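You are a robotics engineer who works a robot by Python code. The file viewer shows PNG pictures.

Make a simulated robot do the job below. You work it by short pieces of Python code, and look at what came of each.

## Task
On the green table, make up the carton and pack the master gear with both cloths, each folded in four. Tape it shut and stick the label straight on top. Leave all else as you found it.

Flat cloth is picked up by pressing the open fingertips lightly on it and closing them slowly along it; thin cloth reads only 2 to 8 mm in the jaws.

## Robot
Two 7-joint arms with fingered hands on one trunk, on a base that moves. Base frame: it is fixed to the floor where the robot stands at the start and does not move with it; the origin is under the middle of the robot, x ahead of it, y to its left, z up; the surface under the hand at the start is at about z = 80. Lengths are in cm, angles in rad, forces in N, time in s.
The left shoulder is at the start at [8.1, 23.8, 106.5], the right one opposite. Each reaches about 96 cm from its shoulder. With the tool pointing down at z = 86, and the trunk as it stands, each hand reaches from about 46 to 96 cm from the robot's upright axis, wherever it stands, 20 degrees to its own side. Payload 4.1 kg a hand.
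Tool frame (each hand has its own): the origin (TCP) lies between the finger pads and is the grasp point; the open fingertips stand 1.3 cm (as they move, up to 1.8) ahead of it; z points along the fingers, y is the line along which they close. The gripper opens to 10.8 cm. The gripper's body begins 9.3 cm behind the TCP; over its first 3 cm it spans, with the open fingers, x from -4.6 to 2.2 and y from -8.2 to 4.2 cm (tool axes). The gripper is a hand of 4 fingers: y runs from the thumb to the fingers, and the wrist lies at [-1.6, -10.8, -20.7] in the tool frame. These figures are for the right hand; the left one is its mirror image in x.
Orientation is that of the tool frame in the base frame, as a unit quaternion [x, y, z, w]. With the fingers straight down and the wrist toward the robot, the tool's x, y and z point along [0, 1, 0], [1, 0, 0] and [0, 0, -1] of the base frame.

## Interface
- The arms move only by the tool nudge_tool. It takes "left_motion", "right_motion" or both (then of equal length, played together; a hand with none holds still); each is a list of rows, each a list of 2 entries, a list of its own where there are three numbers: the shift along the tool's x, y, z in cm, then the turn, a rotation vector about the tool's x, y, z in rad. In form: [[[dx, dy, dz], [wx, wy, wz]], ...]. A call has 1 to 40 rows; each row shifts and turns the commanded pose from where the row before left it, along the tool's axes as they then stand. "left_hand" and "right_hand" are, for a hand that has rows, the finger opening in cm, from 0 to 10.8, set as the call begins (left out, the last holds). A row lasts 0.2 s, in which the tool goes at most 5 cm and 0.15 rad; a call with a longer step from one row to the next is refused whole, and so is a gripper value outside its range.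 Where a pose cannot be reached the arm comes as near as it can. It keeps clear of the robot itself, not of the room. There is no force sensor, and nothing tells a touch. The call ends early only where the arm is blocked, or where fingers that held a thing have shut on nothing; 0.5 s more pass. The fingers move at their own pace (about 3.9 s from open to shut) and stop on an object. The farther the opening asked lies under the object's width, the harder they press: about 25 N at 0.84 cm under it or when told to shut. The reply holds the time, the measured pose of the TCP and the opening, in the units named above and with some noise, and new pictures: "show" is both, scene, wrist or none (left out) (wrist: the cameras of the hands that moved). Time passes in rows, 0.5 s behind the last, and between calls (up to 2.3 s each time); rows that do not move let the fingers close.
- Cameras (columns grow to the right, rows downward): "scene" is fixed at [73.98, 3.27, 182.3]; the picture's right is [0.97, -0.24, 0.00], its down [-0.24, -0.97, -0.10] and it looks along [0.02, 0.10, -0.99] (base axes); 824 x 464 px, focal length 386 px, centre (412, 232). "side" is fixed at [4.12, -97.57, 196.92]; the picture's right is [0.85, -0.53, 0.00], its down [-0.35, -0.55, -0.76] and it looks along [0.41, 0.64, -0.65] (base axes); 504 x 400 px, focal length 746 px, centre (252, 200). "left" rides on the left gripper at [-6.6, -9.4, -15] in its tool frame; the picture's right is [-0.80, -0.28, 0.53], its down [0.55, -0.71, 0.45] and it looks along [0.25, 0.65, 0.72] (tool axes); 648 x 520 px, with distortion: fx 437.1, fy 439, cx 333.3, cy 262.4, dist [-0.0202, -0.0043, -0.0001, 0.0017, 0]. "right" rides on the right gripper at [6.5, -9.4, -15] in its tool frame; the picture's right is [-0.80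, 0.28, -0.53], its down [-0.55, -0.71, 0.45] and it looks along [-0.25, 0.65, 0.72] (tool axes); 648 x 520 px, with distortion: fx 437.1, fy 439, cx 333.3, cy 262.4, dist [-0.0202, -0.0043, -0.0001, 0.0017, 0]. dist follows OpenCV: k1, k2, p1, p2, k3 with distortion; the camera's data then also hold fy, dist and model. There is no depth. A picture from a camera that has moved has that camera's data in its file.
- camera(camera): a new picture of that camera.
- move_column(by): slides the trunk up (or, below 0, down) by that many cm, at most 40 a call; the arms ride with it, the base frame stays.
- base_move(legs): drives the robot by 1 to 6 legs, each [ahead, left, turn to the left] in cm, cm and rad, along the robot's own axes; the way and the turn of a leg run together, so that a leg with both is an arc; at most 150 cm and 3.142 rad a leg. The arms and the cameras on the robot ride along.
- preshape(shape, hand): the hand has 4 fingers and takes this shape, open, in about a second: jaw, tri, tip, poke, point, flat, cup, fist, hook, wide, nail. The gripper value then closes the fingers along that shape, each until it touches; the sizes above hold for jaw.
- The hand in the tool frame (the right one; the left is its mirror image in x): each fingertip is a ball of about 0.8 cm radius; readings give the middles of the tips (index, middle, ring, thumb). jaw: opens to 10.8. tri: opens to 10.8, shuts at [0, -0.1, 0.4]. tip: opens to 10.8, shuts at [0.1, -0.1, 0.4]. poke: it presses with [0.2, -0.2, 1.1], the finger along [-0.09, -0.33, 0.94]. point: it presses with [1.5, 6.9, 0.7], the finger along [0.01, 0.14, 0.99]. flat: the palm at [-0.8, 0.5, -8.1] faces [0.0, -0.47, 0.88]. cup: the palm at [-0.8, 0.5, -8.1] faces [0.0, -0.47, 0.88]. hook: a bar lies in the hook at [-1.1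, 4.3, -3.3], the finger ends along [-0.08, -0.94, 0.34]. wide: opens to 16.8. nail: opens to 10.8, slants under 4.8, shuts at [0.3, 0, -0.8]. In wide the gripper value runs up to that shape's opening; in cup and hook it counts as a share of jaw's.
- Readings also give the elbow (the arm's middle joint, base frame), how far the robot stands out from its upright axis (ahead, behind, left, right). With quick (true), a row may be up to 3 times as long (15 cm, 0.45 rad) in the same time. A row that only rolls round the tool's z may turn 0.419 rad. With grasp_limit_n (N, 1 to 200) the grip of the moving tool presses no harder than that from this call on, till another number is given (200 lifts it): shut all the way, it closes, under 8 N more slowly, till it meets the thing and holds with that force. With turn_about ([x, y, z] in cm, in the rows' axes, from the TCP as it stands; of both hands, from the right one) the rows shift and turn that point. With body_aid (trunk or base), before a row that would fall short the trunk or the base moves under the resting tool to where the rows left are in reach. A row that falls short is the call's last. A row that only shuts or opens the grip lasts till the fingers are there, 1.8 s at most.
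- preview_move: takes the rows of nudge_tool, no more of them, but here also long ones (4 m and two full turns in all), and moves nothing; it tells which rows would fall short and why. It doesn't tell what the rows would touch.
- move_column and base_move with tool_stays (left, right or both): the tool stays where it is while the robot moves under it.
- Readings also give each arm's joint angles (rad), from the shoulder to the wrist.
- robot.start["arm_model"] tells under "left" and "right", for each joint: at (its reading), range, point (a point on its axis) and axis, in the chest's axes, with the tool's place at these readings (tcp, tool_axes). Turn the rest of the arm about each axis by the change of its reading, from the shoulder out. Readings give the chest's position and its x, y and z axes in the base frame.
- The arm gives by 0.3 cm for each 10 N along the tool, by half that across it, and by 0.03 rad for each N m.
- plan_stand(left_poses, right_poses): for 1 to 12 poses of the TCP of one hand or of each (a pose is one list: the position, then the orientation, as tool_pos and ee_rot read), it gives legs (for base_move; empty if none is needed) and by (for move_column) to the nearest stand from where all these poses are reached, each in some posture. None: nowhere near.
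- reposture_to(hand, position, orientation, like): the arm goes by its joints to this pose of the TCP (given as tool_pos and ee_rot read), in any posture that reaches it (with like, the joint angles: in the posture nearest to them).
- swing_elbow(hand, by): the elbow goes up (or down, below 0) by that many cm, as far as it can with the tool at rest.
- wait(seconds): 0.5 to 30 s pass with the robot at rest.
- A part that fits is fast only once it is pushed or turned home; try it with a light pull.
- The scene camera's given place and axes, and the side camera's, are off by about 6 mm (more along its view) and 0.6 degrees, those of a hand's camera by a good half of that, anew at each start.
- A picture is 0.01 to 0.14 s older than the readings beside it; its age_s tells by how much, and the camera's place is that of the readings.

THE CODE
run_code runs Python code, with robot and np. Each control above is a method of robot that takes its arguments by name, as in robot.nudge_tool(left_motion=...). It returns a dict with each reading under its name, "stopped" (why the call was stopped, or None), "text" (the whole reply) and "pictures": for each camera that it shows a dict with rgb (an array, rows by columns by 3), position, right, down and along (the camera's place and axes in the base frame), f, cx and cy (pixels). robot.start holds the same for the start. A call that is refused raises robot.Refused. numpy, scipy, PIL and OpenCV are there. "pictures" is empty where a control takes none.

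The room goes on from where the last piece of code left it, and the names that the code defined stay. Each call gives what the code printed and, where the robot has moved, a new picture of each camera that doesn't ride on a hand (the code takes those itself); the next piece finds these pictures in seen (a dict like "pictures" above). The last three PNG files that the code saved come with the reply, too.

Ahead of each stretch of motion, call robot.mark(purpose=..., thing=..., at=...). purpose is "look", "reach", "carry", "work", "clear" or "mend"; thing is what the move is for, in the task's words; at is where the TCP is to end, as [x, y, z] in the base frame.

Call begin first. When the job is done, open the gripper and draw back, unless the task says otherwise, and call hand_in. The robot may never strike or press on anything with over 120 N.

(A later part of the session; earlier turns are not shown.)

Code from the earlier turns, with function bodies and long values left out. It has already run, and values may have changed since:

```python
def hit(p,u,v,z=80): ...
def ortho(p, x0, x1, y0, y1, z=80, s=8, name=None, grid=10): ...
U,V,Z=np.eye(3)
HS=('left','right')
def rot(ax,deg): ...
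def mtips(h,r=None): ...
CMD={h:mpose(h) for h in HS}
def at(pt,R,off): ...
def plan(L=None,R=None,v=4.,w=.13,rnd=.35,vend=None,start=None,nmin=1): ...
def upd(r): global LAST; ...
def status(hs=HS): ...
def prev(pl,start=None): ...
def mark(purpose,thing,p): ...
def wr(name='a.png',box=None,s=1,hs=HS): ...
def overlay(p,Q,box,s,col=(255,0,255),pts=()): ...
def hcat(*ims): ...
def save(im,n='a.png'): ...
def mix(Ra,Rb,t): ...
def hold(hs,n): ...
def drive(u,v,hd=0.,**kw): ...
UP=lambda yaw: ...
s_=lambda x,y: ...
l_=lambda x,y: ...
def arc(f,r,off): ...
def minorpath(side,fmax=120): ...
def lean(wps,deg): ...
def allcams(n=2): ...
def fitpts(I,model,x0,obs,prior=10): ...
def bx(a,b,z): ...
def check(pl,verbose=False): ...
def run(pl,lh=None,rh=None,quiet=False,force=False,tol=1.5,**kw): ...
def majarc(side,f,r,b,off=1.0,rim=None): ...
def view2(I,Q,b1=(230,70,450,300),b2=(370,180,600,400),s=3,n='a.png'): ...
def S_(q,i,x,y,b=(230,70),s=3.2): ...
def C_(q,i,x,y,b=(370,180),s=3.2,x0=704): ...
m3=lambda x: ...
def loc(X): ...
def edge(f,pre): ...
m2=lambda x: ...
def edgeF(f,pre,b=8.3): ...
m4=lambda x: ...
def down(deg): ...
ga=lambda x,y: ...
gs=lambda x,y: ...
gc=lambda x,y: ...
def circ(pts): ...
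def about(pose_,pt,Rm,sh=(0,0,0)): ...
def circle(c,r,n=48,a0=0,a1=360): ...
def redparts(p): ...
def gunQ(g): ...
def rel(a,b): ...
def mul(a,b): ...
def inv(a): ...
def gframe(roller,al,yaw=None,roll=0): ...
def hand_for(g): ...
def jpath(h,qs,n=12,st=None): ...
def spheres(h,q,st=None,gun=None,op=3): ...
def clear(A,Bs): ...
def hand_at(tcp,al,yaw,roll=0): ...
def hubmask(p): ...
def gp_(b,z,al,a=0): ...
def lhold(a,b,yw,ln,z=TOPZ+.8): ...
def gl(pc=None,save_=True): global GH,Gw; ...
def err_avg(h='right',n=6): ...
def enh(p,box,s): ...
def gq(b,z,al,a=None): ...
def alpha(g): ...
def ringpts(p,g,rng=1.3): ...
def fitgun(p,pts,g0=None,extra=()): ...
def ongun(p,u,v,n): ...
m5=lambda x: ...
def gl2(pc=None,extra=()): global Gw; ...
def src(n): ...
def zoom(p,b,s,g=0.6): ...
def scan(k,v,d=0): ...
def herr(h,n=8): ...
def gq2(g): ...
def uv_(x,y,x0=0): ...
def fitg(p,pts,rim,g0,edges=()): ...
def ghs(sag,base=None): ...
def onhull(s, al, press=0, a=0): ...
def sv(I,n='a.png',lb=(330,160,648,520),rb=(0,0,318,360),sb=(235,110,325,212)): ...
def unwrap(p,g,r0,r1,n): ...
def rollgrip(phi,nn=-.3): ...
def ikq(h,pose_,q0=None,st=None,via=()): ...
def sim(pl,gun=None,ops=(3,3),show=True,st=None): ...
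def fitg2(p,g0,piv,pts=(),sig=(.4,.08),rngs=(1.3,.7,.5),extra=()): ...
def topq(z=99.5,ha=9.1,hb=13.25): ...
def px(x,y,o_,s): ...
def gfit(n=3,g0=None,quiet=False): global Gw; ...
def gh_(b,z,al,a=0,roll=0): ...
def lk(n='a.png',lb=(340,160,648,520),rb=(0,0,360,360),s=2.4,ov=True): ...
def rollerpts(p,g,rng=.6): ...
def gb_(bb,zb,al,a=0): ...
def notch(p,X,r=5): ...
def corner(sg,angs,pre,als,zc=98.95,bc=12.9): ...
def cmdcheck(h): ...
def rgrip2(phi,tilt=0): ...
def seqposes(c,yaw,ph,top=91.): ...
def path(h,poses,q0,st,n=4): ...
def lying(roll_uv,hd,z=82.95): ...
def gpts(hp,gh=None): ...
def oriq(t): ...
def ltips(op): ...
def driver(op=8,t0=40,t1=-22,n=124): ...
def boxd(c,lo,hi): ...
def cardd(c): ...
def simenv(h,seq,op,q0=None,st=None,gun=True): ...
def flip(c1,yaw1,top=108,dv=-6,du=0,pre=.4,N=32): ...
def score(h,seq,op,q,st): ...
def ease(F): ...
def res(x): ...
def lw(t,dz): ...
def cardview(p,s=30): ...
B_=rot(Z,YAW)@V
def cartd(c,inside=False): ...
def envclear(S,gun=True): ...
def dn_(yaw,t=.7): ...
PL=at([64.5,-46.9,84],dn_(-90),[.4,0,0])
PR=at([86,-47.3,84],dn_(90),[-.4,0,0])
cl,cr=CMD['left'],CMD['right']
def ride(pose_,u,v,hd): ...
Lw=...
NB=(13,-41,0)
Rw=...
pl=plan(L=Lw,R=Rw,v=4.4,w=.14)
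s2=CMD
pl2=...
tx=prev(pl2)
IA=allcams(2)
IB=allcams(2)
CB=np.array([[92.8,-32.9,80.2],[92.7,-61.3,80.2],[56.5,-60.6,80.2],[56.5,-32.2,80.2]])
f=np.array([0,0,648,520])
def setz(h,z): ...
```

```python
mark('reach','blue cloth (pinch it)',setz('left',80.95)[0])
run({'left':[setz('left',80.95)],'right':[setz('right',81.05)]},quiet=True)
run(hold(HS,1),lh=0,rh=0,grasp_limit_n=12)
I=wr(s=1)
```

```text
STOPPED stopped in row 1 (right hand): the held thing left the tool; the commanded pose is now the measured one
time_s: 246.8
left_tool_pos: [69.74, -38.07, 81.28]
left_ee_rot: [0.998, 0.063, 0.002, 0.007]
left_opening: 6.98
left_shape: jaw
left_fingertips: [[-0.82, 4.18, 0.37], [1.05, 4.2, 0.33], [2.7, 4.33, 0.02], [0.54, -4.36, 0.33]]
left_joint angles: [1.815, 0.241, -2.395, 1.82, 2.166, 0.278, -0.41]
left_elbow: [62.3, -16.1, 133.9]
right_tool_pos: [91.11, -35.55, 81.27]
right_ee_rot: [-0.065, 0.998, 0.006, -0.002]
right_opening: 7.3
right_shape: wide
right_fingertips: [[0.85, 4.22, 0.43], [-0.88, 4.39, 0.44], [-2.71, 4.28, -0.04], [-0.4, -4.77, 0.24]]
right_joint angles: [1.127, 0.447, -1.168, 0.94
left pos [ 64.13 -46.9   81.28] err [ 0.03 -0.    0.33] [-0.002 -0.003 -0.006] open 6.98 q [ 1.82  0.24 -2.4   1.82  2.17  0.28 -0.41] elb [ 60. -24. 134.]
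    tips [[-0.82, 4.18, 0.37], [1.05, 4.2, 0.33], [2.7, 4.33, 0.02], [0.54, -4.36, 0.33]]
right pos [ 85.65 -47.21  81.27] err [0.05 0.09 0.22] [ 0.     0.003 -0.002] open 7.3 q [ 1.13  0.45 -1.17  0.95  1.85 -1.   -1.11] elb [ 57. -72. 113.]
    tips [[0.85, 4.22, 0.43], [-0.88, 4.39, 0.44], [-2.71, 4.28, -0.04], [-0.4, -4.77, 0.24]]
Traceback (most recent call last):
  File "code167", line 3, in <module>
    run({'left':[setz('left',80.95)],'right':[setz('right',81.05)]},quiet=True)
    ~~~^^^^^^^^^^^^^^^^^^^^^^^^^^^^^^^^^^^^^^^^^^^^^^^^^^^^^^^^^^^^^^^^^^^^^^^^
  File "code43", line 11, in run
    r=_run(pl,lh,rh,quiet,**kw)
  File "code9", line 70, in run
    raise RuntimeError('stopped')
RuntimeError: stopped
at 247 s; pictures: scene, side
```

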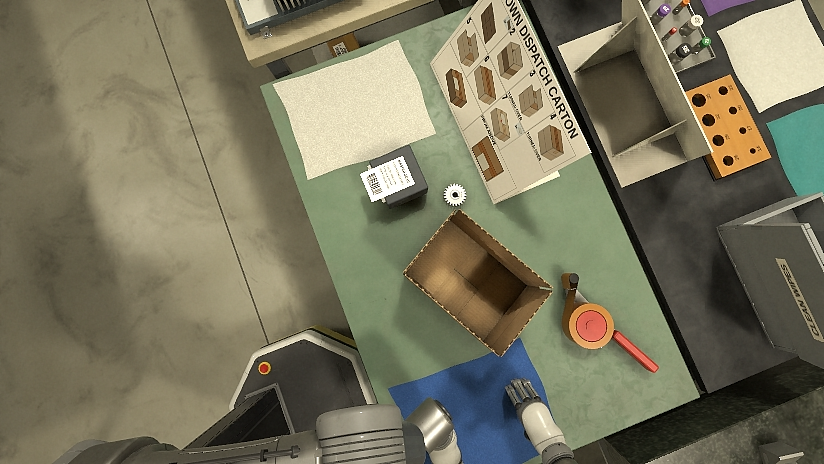

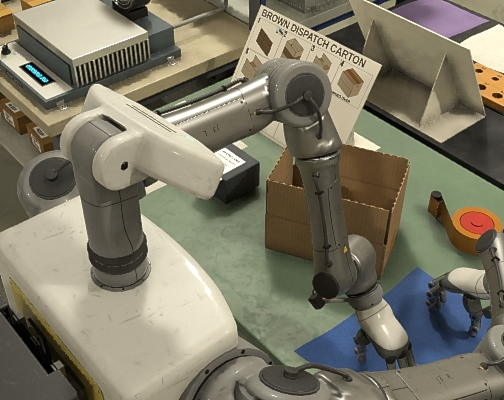

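```python
cmdcheck('left'); cmdcheck('right')
def soft(pl,**kw):
    try: return run(pl,**kw)
    except RuntimeError as e:
        if 'stopped' not in str(e): raise
        for h in HS: 
            if h not in pl: print('NOTE other hand command may be reset')
soft({h:[setz(h,CMD[h][0][2]-.22)]*14 for h in HS},lh=0,rh=0,grasp_limit_n=12)
I=wr(s=1)
```

```text
left robot cmd - CMD [ 0.02  0.06 -0.05]  robot cmd - measured [ 0.02  0.06 -0.05]
right robot cmd - CMD [ 0.02 -0.02 -0.02]  robot cmd - measured [ 0.02 -0.02 -0.02]
t 250.1 rows 14
left pos [ 64.18 -46.84  81.38] err [0.05 0.06 0.32] [ 0.004 -0.002  0.002] open 0.0 q [ 1.82  0.24 -2.4   1.82  2.17  0.28 -0.41] elb [ 60. -24. 134.]
    tips [[-0.76, -0.25, 0.37], [1.03, 0.18, 0.46], [2.73, 0.11, 0.07], [-0.05, -1.7, 0.41]]
right pos [ 85.64 -47.18  81.3 ] err [-0.01  0.03  0.25] [-0.004 -0.002 -0.   ] open 6.98 q [ 1.13  0.44 -1.17  0.94  1.85 -1.   -1.12] elb [ 57. -72. 113.]
    tips [[0.85, 4.22, 0.43], [-0.93, 4.31, 0.38], [-2.71, 4.28, -0.04], [-0.44, -4.21, 0.25]]
at 250 s; pictures: scene, side, a.png
```

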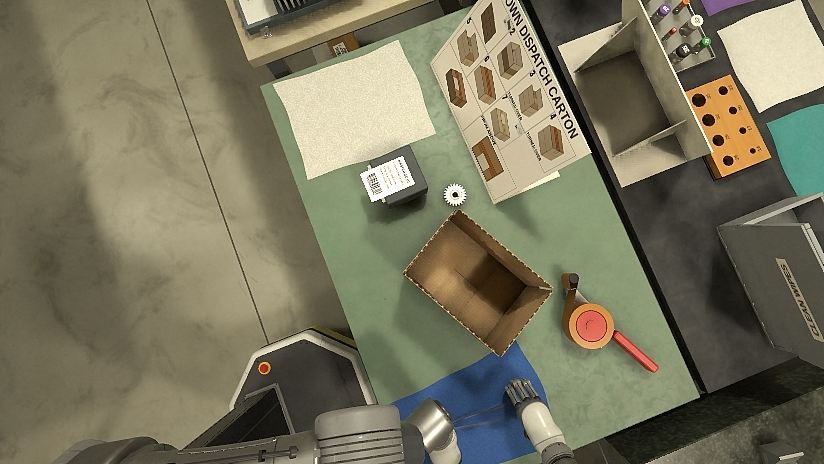

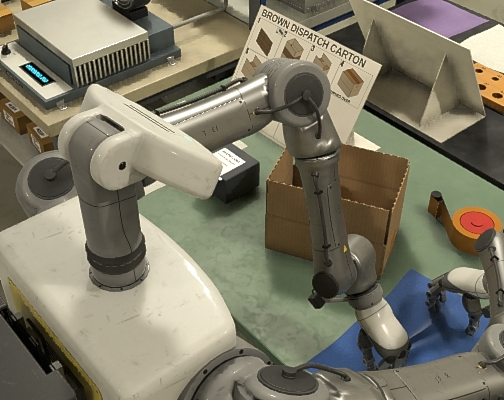

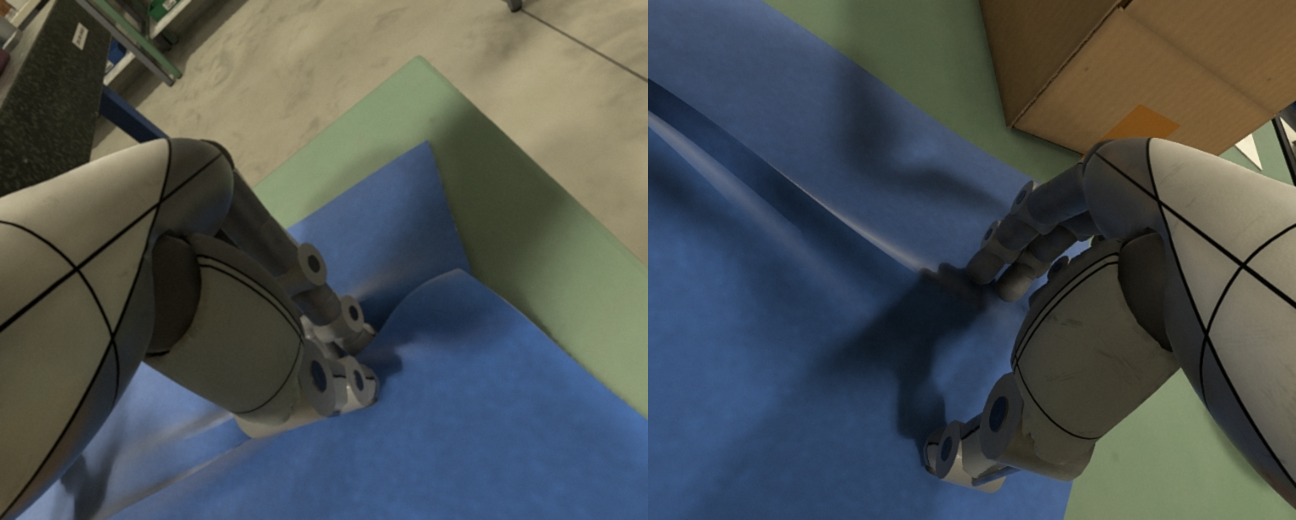

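```python
soft({'right':[setz('right',CMD['right'][0][2]+.07)]*14},rh=0,grasp_limit_n=200)
status(['left'])
I=wr(s=1)
```

```text
t 254.0 rows 14
right pos [ 85.61 -47.22  81.3 ] err [-0.04 -0.    0.18] [-0.004  0.     0.   ] open 7.07 q [ 1.13  0.44 -1.17  0.94  1.85 -1.   -1.12] elb [ 57. -72. 113.]
    tips [[0.85, 4.22, 0.43], [-0.98, 4.16, 0.41], [-2.71, 4.28, -0.04], [-0.54, -4.28, 0.32]]
left pos [ 64.18 -46.85  81.35] err [0.05 0.05 0.29] [ 0.002 -0.002  0.002] open 0.0 q [ 1.82  0.24 -2.4   1.82  2.17  0.28 -0.41] elb [ 60. -24. 134.]
    tips [[-0.76, 0.02, 0.39], [1.03, 0.18, 0.46], [2.73, 0.11, 0.07], [0.0, -1.48, 0.38]]
at 254 s; pictures: scene, side, a.png
```

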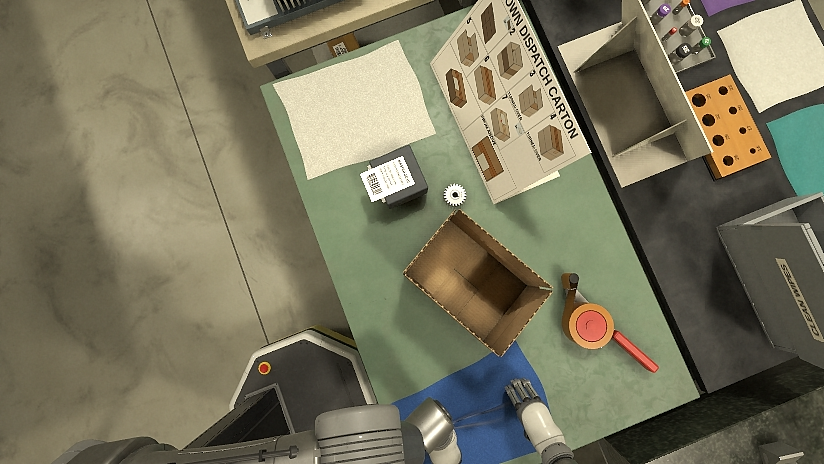

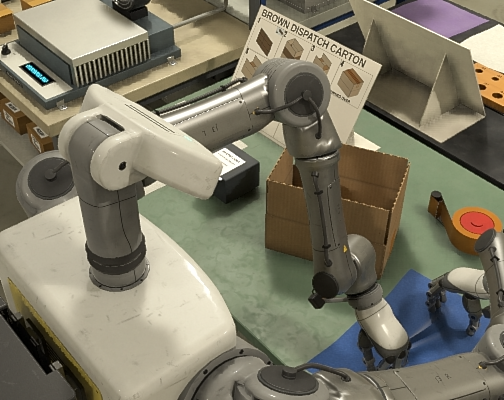

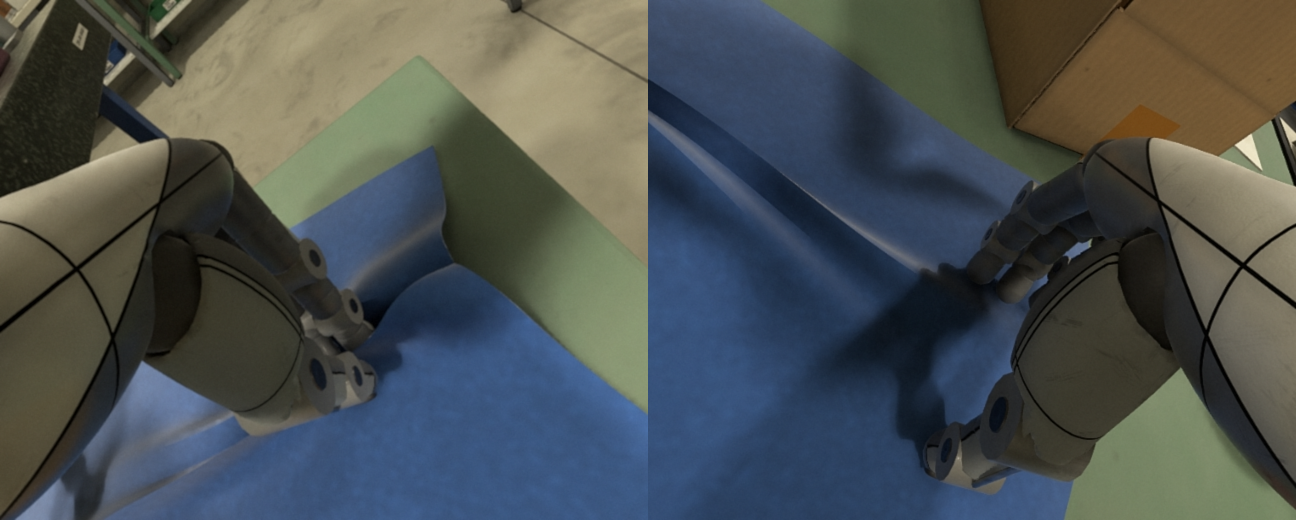

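```python
mark('mend','blue cloth (right pinch)',setz('right',81.1)[0])
run({'right':[setz('right',81.8),setz('right',82.4)]},rh=7.5,quiet=True)
r=robot.preshape(shape='jaw',hand='right'); upd(r); status(['right'])
run({'right':[setz('right',82.4)]*3+[setz('right',z) for z in(82.1,81.7,81.35,81.15,81.08)]},rh=7.5)
I=wr(s=1)
```

```text
right pos [ 85.65 -47.21  82.41] err [0.   0.   0.01] [0. 0. 0.] open 10.42 q [ 1.13  0.46 -1.16  0.98  1.84 -1.   -1.09] elb [ 57. -72. 114.]
    tips [[0.89, 6.06, 0.41], [-1.01, 6.12, 0.37], [-2.67, 6.08, 0.05], [-0.67, -6.15, 0.21]]
t 258.5 rows 8
right pos [ 85.65 -47.16  81.26] err [-0.    0.05  0.18] [-0.    -0.002 -0.   ] open 7.39 q [ 1.12  0.44 -1.16  0.94  1.84 -1.   -1.12] elb [ 57. -72. 113.]
    tips [[0.84, 4.6, 0.54], [-1.03, 4.45, 0.34], [-2.72, 4.55, -0.01], [-0.51, -4.57, 0.21]]
at 259 s; pictures: scene, side, a.png
```

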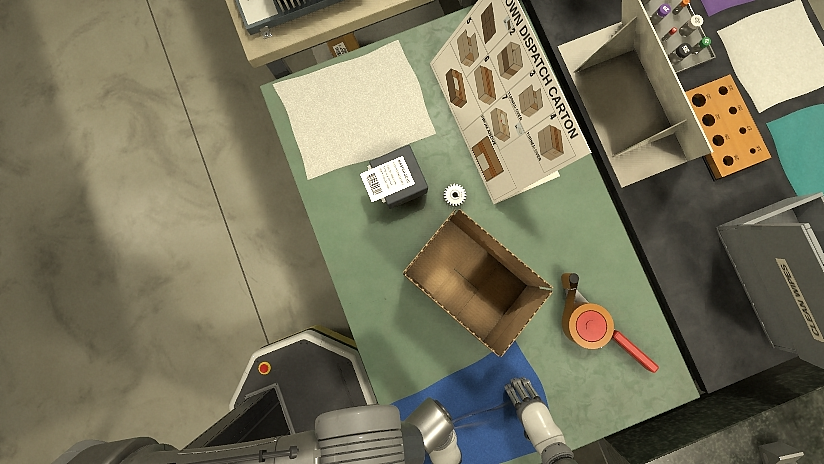

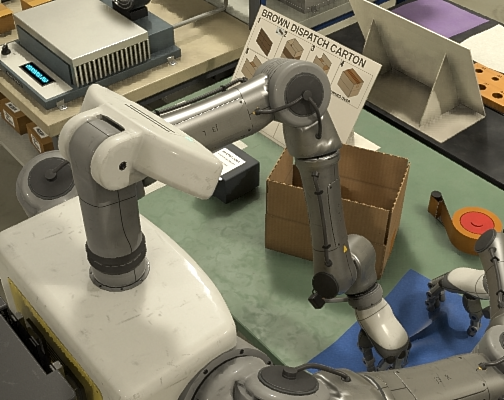

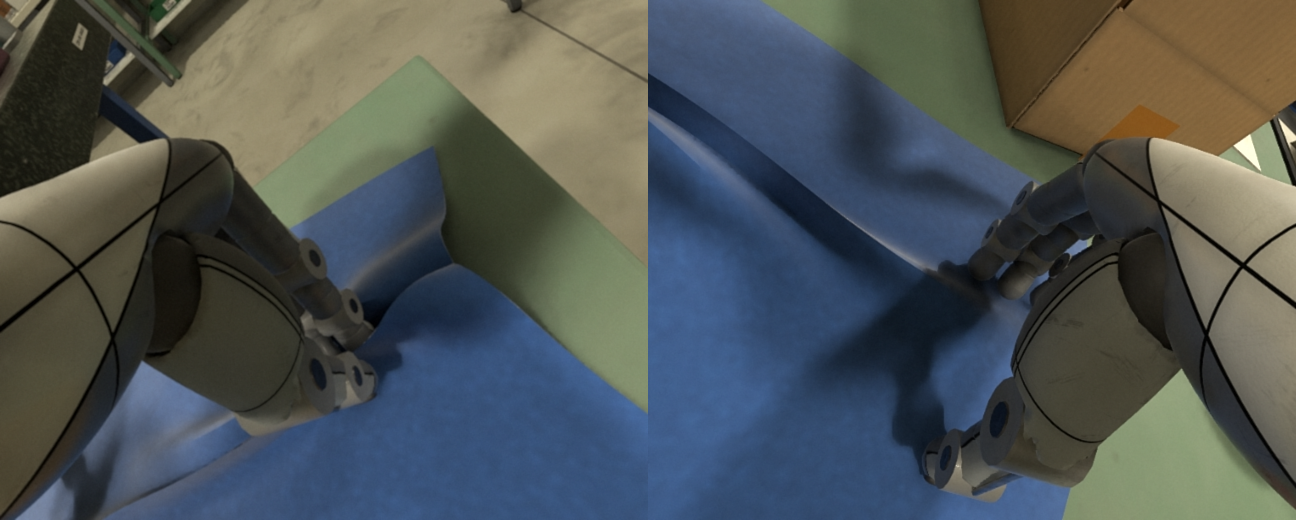

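```python
pr=I['right']; print([hit(pr,u,v,80.1).round(1) for u,v in((250,100),(350,170),(425,500))])
mark('reach','blue cloth (pinch it)',CMD['right'][0])
soft({'right':[setz('right',81.03)]*15},rh=0,grasp_limit_n=12)
I=wr(s=1)
```

```text
[array([ 76.5, -34.9,  80.1]), array([ 83.7, -34.4,  80.1]), array([ 92.9, -50.4,  80.1])]
t 265.2 rows 15
right pos [ 85.66 -47.11  81.35] err [0.01 0.1  0.32] [-0.002 -0.002 -0.   ] open 0.0 q [ 1.13  0.44 -1.16  0.94  1.84 -1.01 -1.12] elb [ 57. -72. 113.]
    tips [[0.85, 0.09, 0.34], [-1.04, 0.16, 0.4], [-2.74, 0.01, 0.08], [0.02, -1.26, 0.25]]
at 265 s; pictures: scene, side, a.png
```

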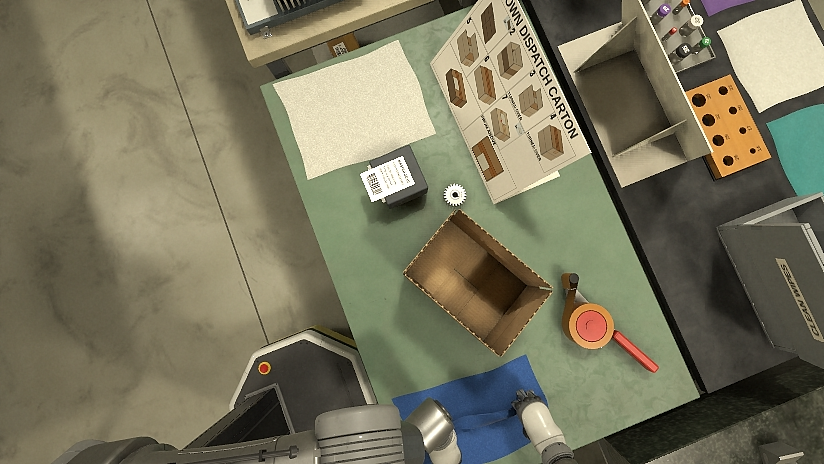

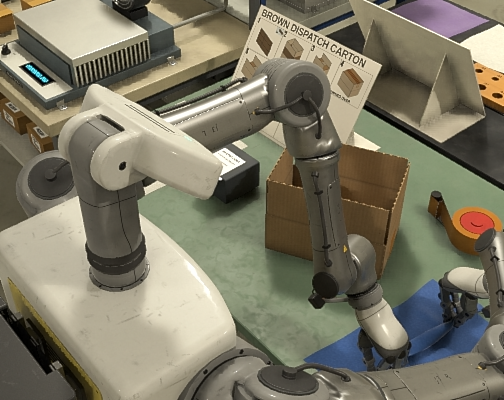

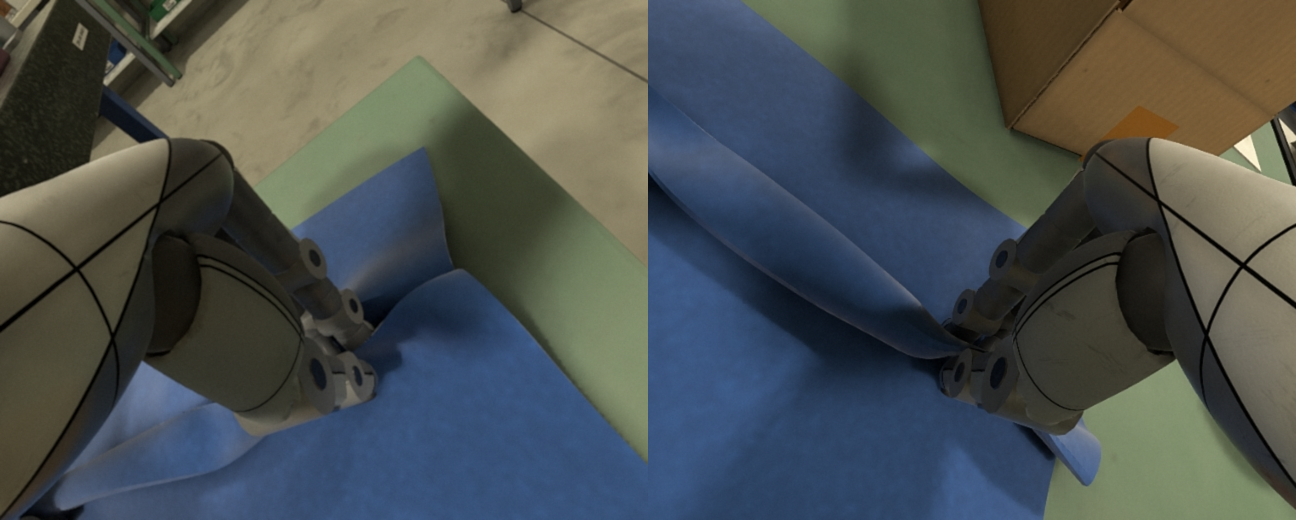

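```python
mark('work','blue cloth (lift it doubled)',setz('left',93.5)[0])
soft(plan(L=[setz('left',93.5)],R=[setz('right',93.5)],v=1.8))
I=wr(s=1)
```

```text
t 267.5 rows 9
left pos [ 64.09 -46.89  93.52] err [-0.04  0.02  0.02] [-0.     0.     0.002] open 0.0 q [ 2.03  0.42 -2.29  2.01  2.13  0.15 -0.3 ] elb [ 57. -20. 144.]
    tips [[-0.76, 0.02, 0.39], [1.03, 0.18, 0.46], [2.73, 0.11, 0.07], [0.0, -1.48, 0.38]]
right pos [ 85.58 -47.18  93.49] err [-0.07  0.03 -0.01] [-0. -0.  0.] open 0.0 q [ 1.24  0.61 -1.14  1.22  1.85 -1.07 -0.88] elb [ 58. -76. 120.]
    tips [[0.85, 0.09, 0.34], [-1.04, 0.16, 0.4], [-2.74, 0.01, 0.08], [0.02, -1.26, 0.25]]
at 268 s; pictures: scene, side, a.png
```

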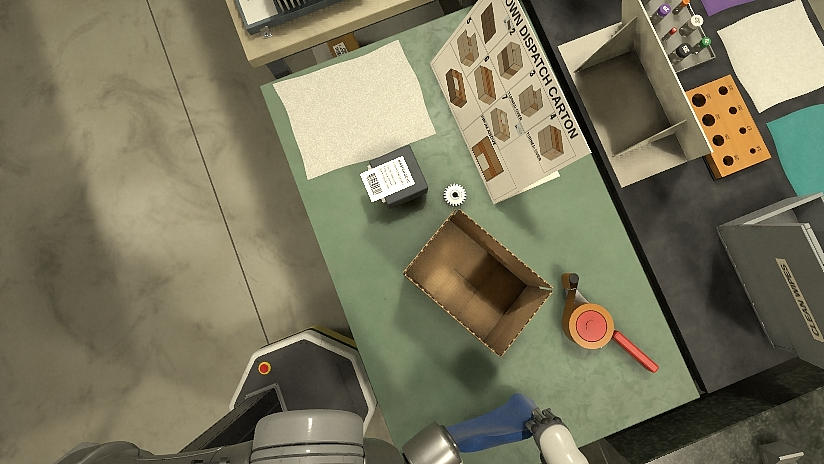

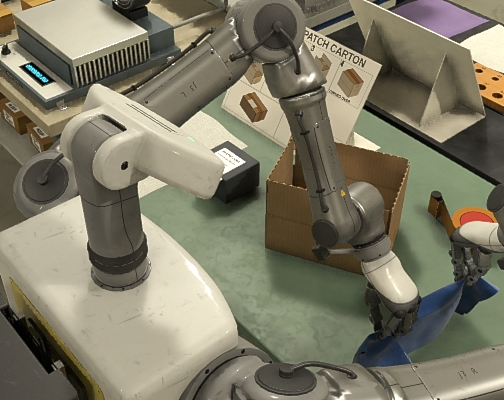

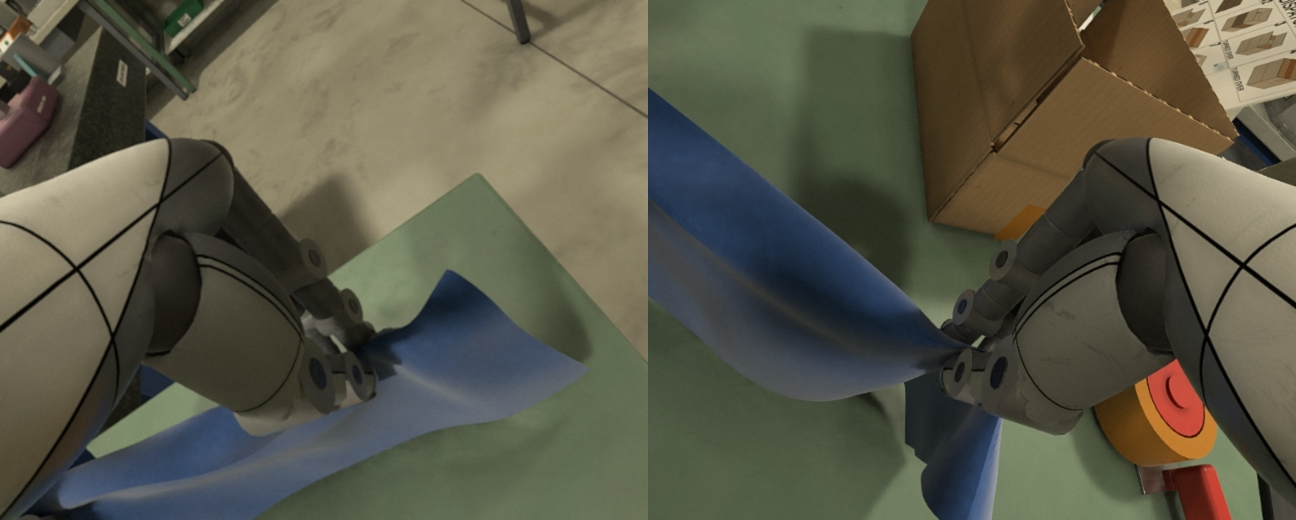

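```python
def layw(h,pts,u=None,R0=None):
    R0=CMD[h][1] if R0 is None else R0; u=CMD[h][0][0] if u is None else u
    return [(np.array([u,v,z]),rot(U,-ln)@R0) for v,z,ln in pts]
pts=[(-54,94.6,0),(-55,92.3,0),(-51,88.5,7),(-46,85,15),(-42,83,20)]
Lw=layw('left',pts); Rw=layw('right',pts); print(Lw[-1][1][:,2].round(2))
pl=plan(L=Lw,R=Rw,v=2.0,rnd=.3); print(len(pl['left']))
simenv('left',pl['left'],1); simenv('right',pl['right'],1); tx=prev(pl); print(tx[:200])
if tx.startswith('every'):
    mark('work','blue cloth (lay it down folded in half)',Lw[-1][0])
    soft(pl); I=wr(s=1)
```

```text
[ 0.   -0.36 -0.93]
15
left err 0.001 margin (0.3, 3, 0) {'disp': (25.2, 'fore', 14), 'card': (38.5, 'wrist', 14), 'table': (1.2, 'thumb', 14), 'gun': (31.4, 'wrist', 14), 'carton': (5.9, 'wrist', 14)} q [ 1.04  0.8  -1.53  1.89  1.76 -0.27 -0.74]
right err 0.0 margin (0.62, 2, 14) {'disp': (45.5, 'hand', 14), 'card': (39.2, 'hand', 14), 'table': (1.2, 'fing', 14), 'gun': (12.3, 'hand', 14), 'carton': (5.2, 'hand', 14)} q [ 1.23  0.21 -1.2   0.81  1.49 -1.17 -0.82]
every row is in reach
left fingertips at the last pose, as now bent (base frame): [[68.3, -33.3, 82.6], [70.1, -33.3, 82.7], [71.8, -32.8, 83.0], [69.0, -31.9, 82.1]]
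right fingertips at the last pose
t 273.1 rows 15
left pos [ 64.12 -41.89  82.99] err [-0.01  0.11 -0.01] [-0.004 -0.004  0.002] open 0.0 q [ 1.48  0.68 -2.2   1.91  1.51  0.34 -0.26] elb [ 58.  -5. 126.]
    tips [[-0.76, 0.02, 0.39], [1.03, 0.18, 0.46], [2.73, 0.11, 0.07], [0.0, -1.48, 0.38]]
right pos [ 85.66 -41.91  82.96] err [ 0.01  0.09 -0.04] [-0.005  0.001 -0.004] open 0.0 q [ 1.29  0.25 -1.36  0.86  1.63 -1.1  -0.79] elb [ 59. -63. 116.]
    tips [[0.85, 0.09, 0.34], [-1.04, 0.16, 0.4], [-2.74, 0.01, 0.08], [0.02, -1.26, 0.25]]
at 273 s; pictures: scene, side, a.png
```

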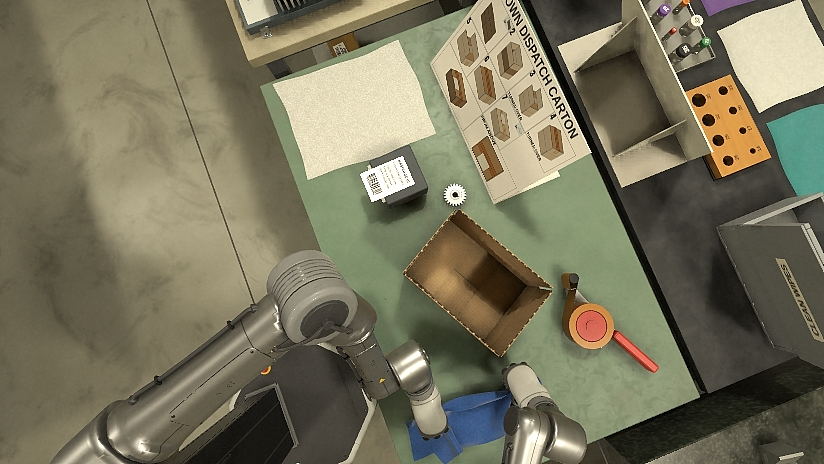

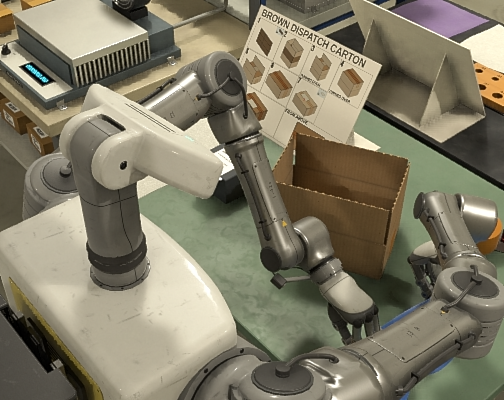

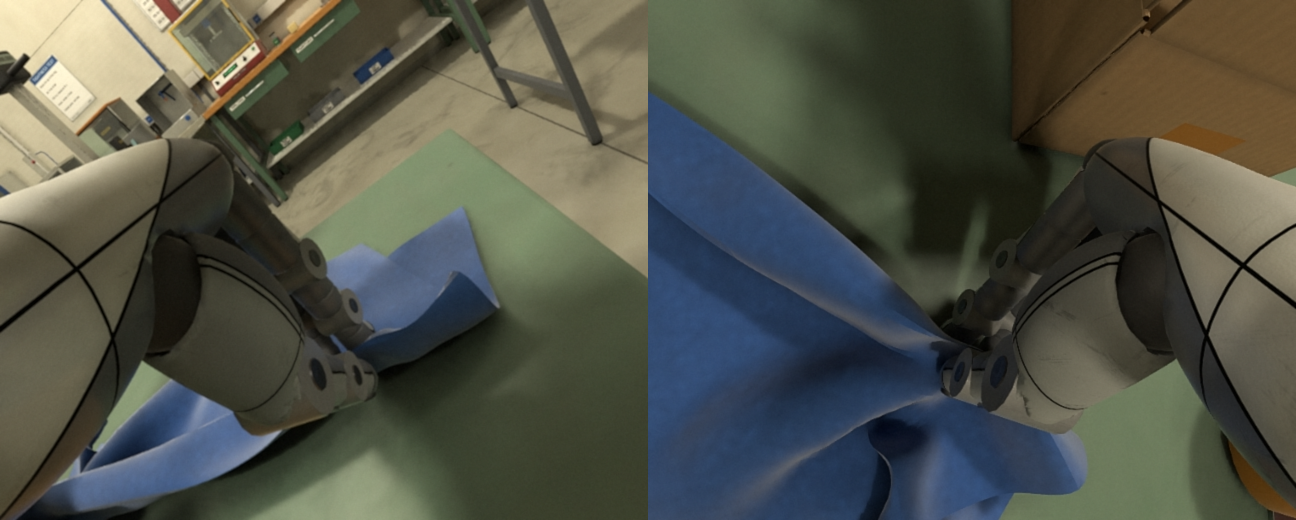

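```python
I=allcams(3)
save(hcat(zoom(I['scene'],(390,350,590,464),5,.6),ortho(I['left'],52,80,-62,-34,80.4,s=20,grid=5)[:570] if False else zoom(I['scene'],(390,350,392,464),5,.6)),'a.png')
save(hcat(zoom(I['left'],(0,150,560,520),1.7,.6),zoom(I['right'],(0,150,560,520),1.7,.6)),'b.png')
```

```text
at 273 s; pictures: a.png, b.png
```

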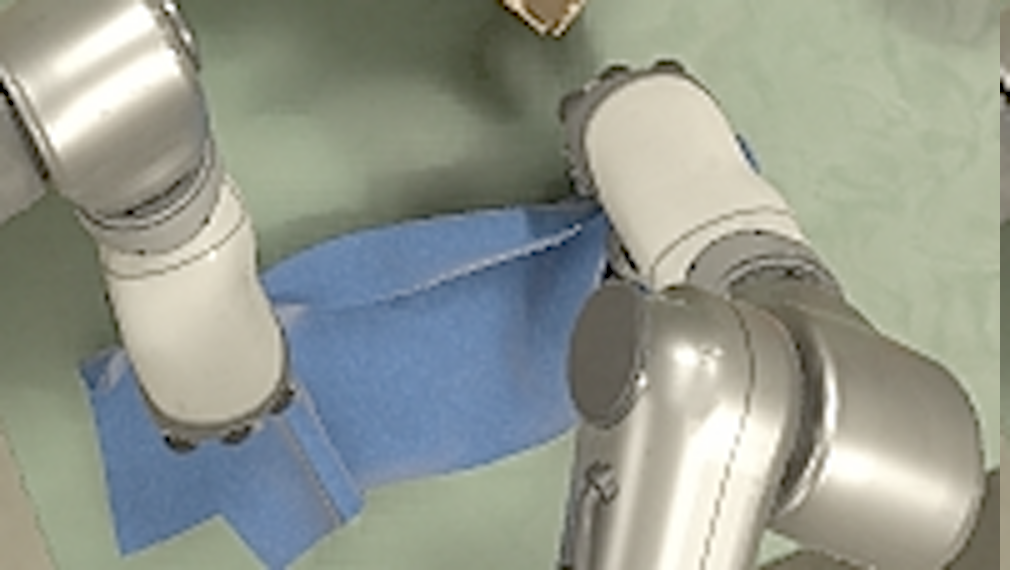

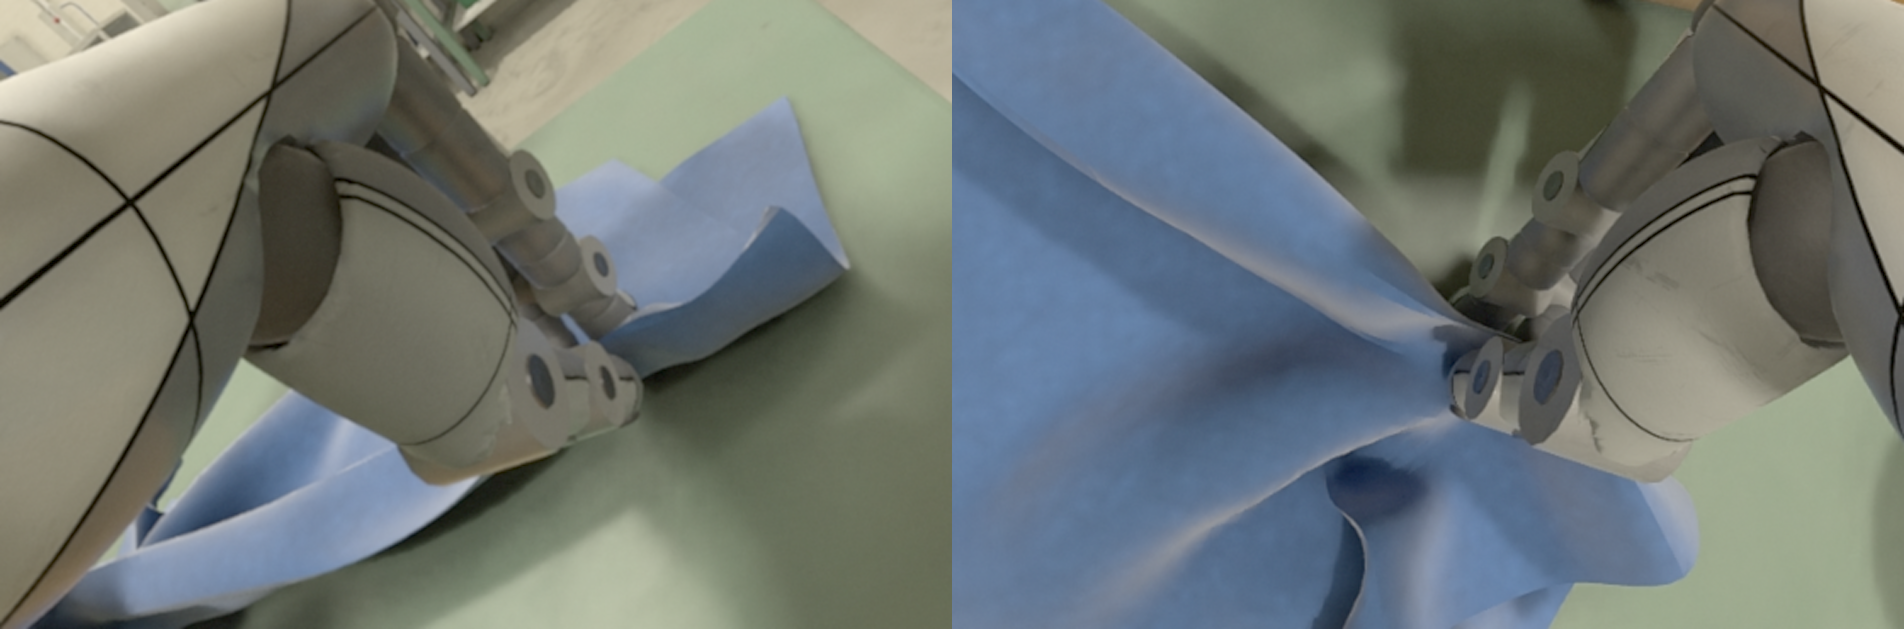

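```python
cl,cr=CMD['left'],CMD['right']
mark('clear','blue cloth',cl[0]+[0,2,12])
soft({h:[(CMD[h][0]+[0,.15*i,.12*i],CMD[h][1]) for i in range(1,7)] for h in HS},lh=5,rh=5,grasp_limit_n=200,quiet=True)
cl,cr=CMD['left'],CMD['right']
Lw=[(cl[0]+[0,.5,4],cl[1]),(np.array([63,-36,97.]),dn_(-70))]; Rw=[(cr[0]+[0,0,4],cr[1]),(np.array([88,-54,98.]),dn_(70))]
soft(plan(L=Lw,R=Rw,v=3.5))
I=allcams(3)
def cview(I,u0,u1,v0,v1,cams=('scene','left','right'),s=16,z=80.4,n='a.png'):
    save(hcat(*[(255*(ortho(I[c],u0,u1,v0,v1,z,s=s,grid=5)/255.)**.7).astype('uint8') for c in cams]),n)
cview(I,52,98,-64,-30)
```

```text
t 278.3 rows 8
left pos [ 63.02 -35.92  97.  ] err [0.02 0.08 0.  ] [-0.002  0.001 -0.   ] open 4.99 q [ 2.18  0.56 -2.47  2.25  2.57  0.36 -0.51] elb [ 54. -16. 150.]
    tips [[-0.87, 3.36, 0.46], [0.82, 3.31, 0.38], [2.82, 3.28, -0.07], [0.3, -3.29, 0.28]]
right pos [ 87.91 -53.91  97.93] err [-0.09  0.09 -0.07] [-0.004  0.002 -0.001] open 4.9 q [ 1.25  0.8  -1.18  1.39  1.75 -0.93 -0.5 ] elb [ 56. -82. 123.]
    tips [[0.8, 3.35, 0.39], [-1.04, 3.23, 0.37], [-2.79, 3.28, 0.11], [-0.29, -3.43, 0.29]]
at 278 s; pictures: scene, side, a.png
```

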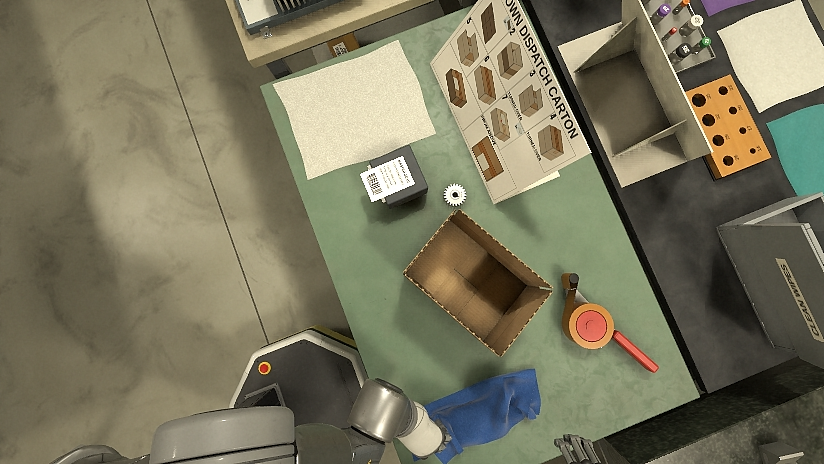

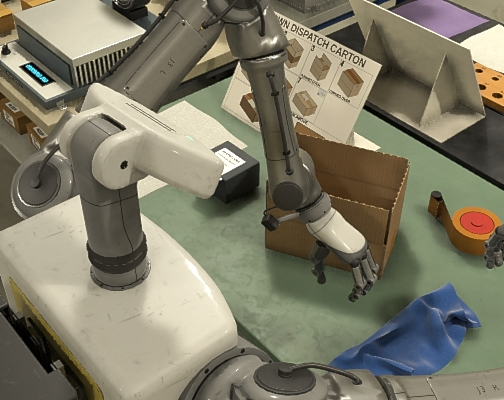

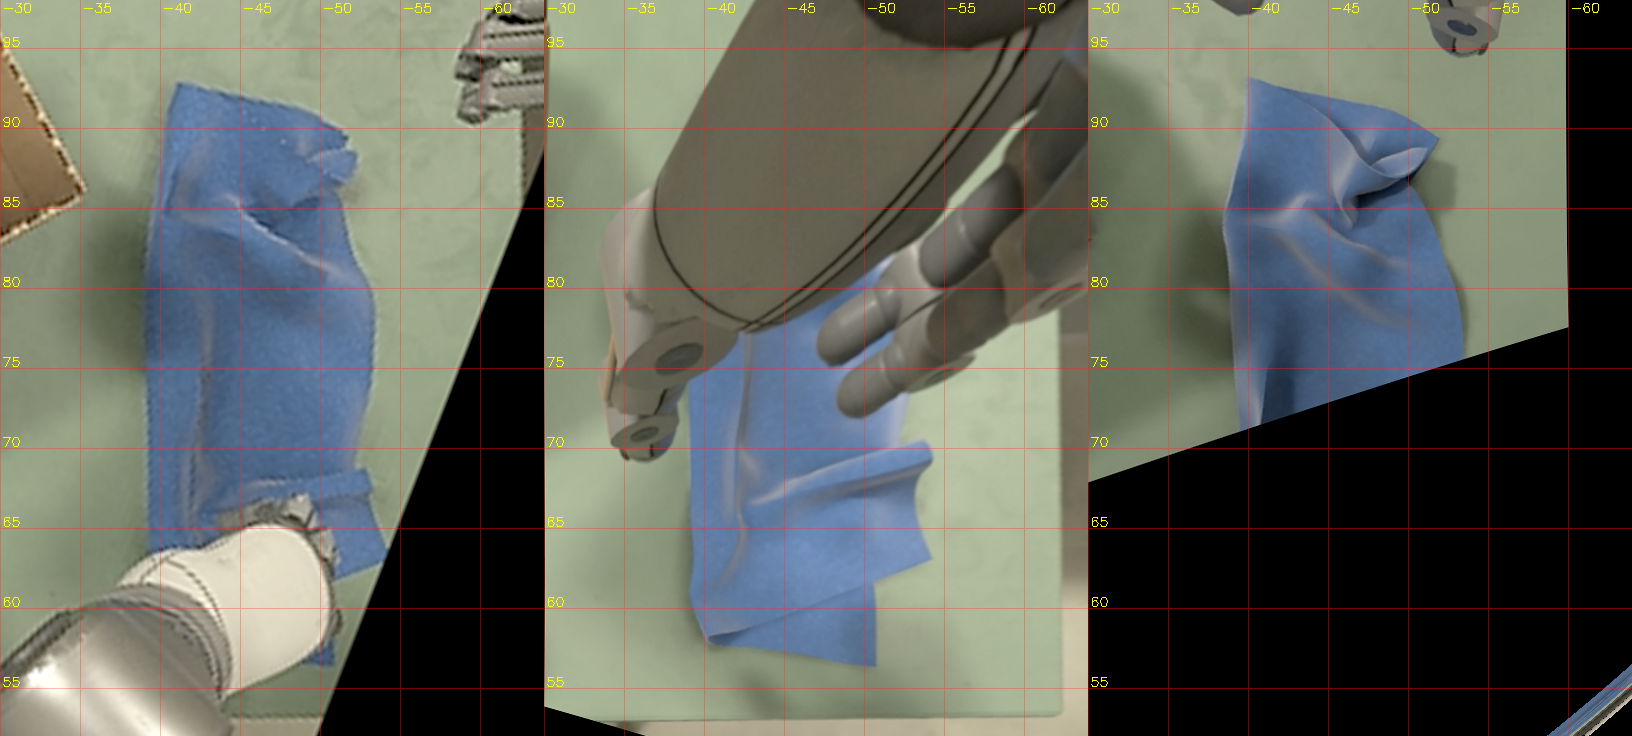

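```python
PR=at([75.3,-46.2,81.3],dn_(0),[-.5,0,0]); cl,cr=CMD['left'],CMD['right']
Lw=[(np.array([62,-26,101.]),dn_(-70)),(np.array([62,-17,104.]),rot(rot(Z,20)@U,-25)@dn_(-70))]
print(Lw[-1][1][:,2].round(2))
Rw=[(np.array([80,-50,91.]),mix(cr[1],PR[1],.6)),(PR[0]+[.5,-.3,3.5],PR[1]),(PR[0]+Z*.9,PR[1])]
pl=plan(L=Lw,R=Rw,v=4,vend=.25); print(len(pl['left'])); simenv('left',pl['left'],5); simenv('right',pl['right'],5.5); print(sim(pl,None,(5,5.5),False)); tx=prev(pl); print(tx[:100])
if tx.startswith('every'):
    mark('reach','blue cloth (middle of the strip)',PR[0])
    soft(pl,rh=5.5); I=wr(s=1)
```

```text
[ 0.15 -0.41 -0.9 ]
Traceback (most recent call last):
  File "code176", line 6, in <module>
    pl=plan(L=Lw,R=Rw,v=4,vend=.25); print(len(pl['left'])); simenv('left',pl['left'],5); simenv('right',pl['right'],5.5); print(sim(pl,None,(5,5.5),False)); tx=prev(pl); print(tx[:100])
  File "code9", line 33, in plan
    cost=np.max([np.maximum(np.linalg.norm(np.diff(p,axis=0),axis=1)/v,(r[:-1].inv()*r[1:]).magnitude()/w) for p,r in D.values()],0)+1e-7
         ~~~~~~^^^^^^^^^^^^^^^^^^^^^^^^^^^^^^^^^^^^^^^^^^^^^^^^^^^^^^^^^^^^^^^^^^^^^^^^^^^^^^^^^^^^^^^^^^^^^^^^^^^^^^^^^^^^^^^^^^^^^
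ValueError: setting an array element with a sequence. The requested array has an inhomogeneous shape after 1 dimensions. The detected shape was (2,) + inhomogeneous part.
at 278 s; pictures: none, as the robot has not moved
```

```python
def both2(L,R,delay=(0,0),**kw):
    a=[CMD['left']]*delay[0]+plan(L=L,**kw)['left']; b=[CMD['right']]*delay[1]+plan(R=R,**kw)['right']; N=max(len(a),len(b))
    return {'left':a+[a[-1]]*(N-len(a)),'right':b+[b[-1]]*(N-len(b))}
pl=both2(Lw,Rw,v=4,vend=.25); print(len(pl['left'])); simenv('left',pl['left'],5); simenv('right',pl['right'],5.5); print(sim(pl,None,(5,5.5),False)); tx=prev(pl); print(tx[:100])
if tx.startswith('every'):
    mark('reach','blue cloth (middle of the strip)',PR[0])
    soft(pl,rh=5.5); I=wr(s=1)
```

```text
12
left err 0.001 margin (0.02, 3, 2) {'disp': (27.0, 'wrist', 7), 'card': (44.8, 'fing', 7), 'table': (16.4, 'thumb', 0), 'gun': (36.5, 'fing', 0), 'carton': (10.9, 'fing', 7)} q [ 0.7   1.61 -0.86  2.26  2.4  -0.44 -1.  ]
right err 0.0 margin (0.63, 6, 10) {'disp': (48.1, 'cam', 11), 'card': (48.9, 'fing', 11), 'table': (0.8, 'thumb', 11), 'gun': (17.5, 'fing', 0), 'carton': (13.8, 'fing', 11)} q [ 0.82  0.54 -1.3   1.78  0.26 -1.36  1.49]
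(16.3, 'fing', 'cam')
every row is in reach
left fingertips at the last pose, as now bent (base frame): [[64.4, -11.7, 105
t 282.0 rows 12
left pos [ 61.99 -16.89 103.97] err [-0.01  0.11 -0.03] [-0.     0.004 -0.001] open 4.99 q [ 1.16  1.66 -1.36  2.23  2.68 -0.39 -1.25] elb [ 32.  19. 134.]
    tips [[-0.87, 3.36, 0.46], [0.82, 3.31, 0.38], [2.82, 3.28, -0.07], [0.3, -3.29, 0.28]]
right pos [ 75.33 -45.68  82.15] err [ 0.03  0.02 -0.05] [ 0.001 -0.001  0.003] open 5.4 q [ 0.85  0.56 -1.33  1.8   0.28 -1.35  1.52] elb [ 51. -79. 105.]
    tips [[0.85, 3.47, 0.38], [-1.04, 3.54, 0.33], [-2.81, 3.55, 0.19], [-0.25, -3.45, 0.38]]
at 282 s; pictures: scene, side, a.png
```

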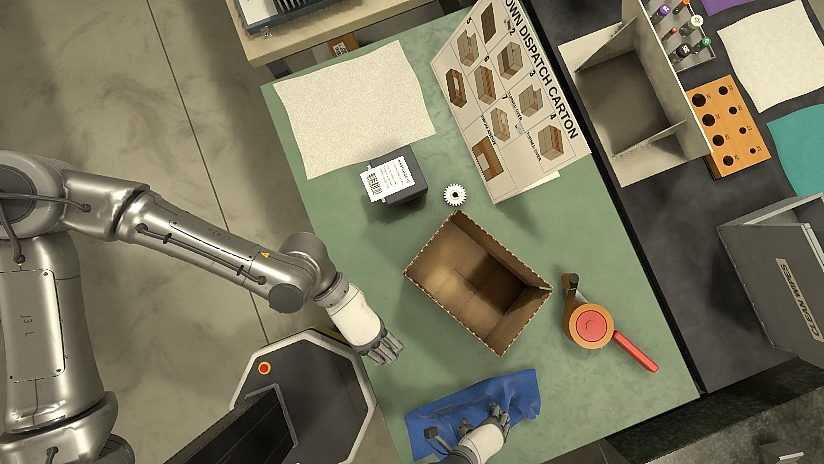

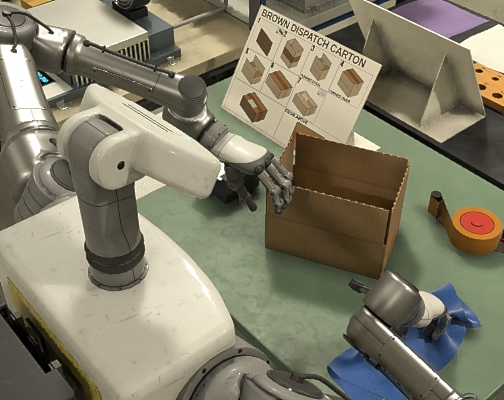

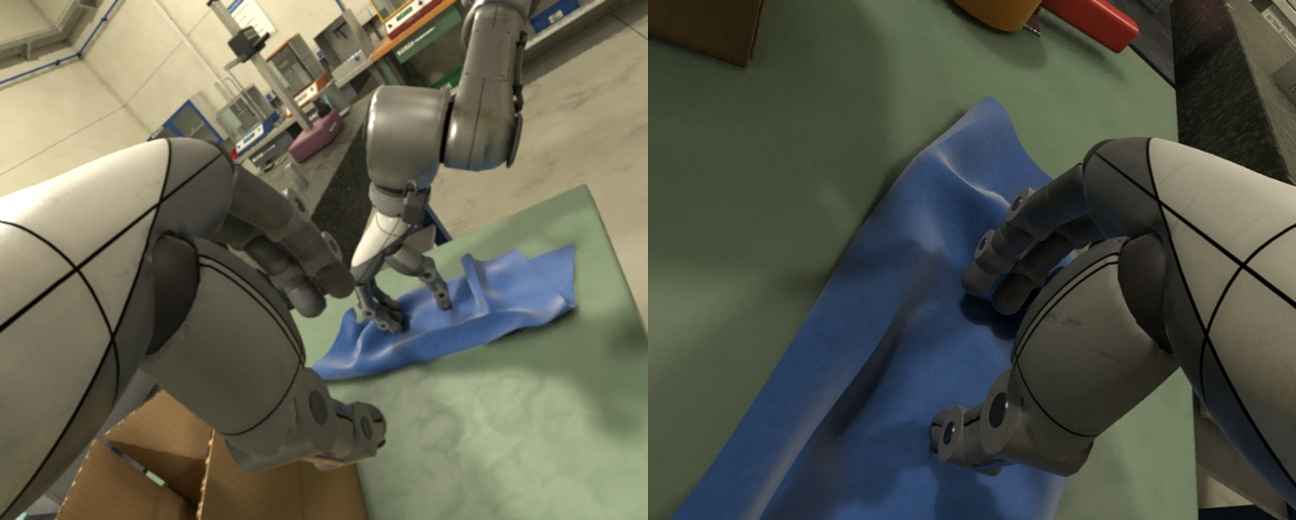

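```python
mark('reach','blue cloth (pinch both layers)',setz('right',81.08)[0])
soft({'right':[setz('right',z) for z in(81.7,81.35,81.15,81.08)]})
soft({'right':[setz('right',81.08)]*11},rh=0,grasp_limit_n=12)
I=wr(s=1)
```

```text
t 282.9 rows 4
right pos [ 75.28 -45.64  81.39] err [-0.02  0.06  0.31] [0.002 0.001 0.003] open 5.45 q [ 0.84  0.55 -1.33  1.78  0.26 -1.34  1.52] elb [ 50. -78. 105.]
    tips [[0.85, 3.47, 0.38], [-1.04, 3.54, 0.33], [-2.81, 3.55, 0.19], [-0.29, -3.56, 0.35]]
t 288.4 rows 11
right pos [ 75.3  -45.63  81.43] err [-0.    0.07  0.35] [0.002 0.001 0.003] open 0.0 q [ 0.84  0.55 -1.33  1.78  0.26 -1.34  1.52] elb [ 50. -78. 105.]
    tips [[0.94, -0.06, 0.25], [-0.85, 0.15, 0.43], [-2.82, 0.14, -0.01], [0.0, -1.63, 0.27]]
at 288 s; pictures: scene, side, a.png
```

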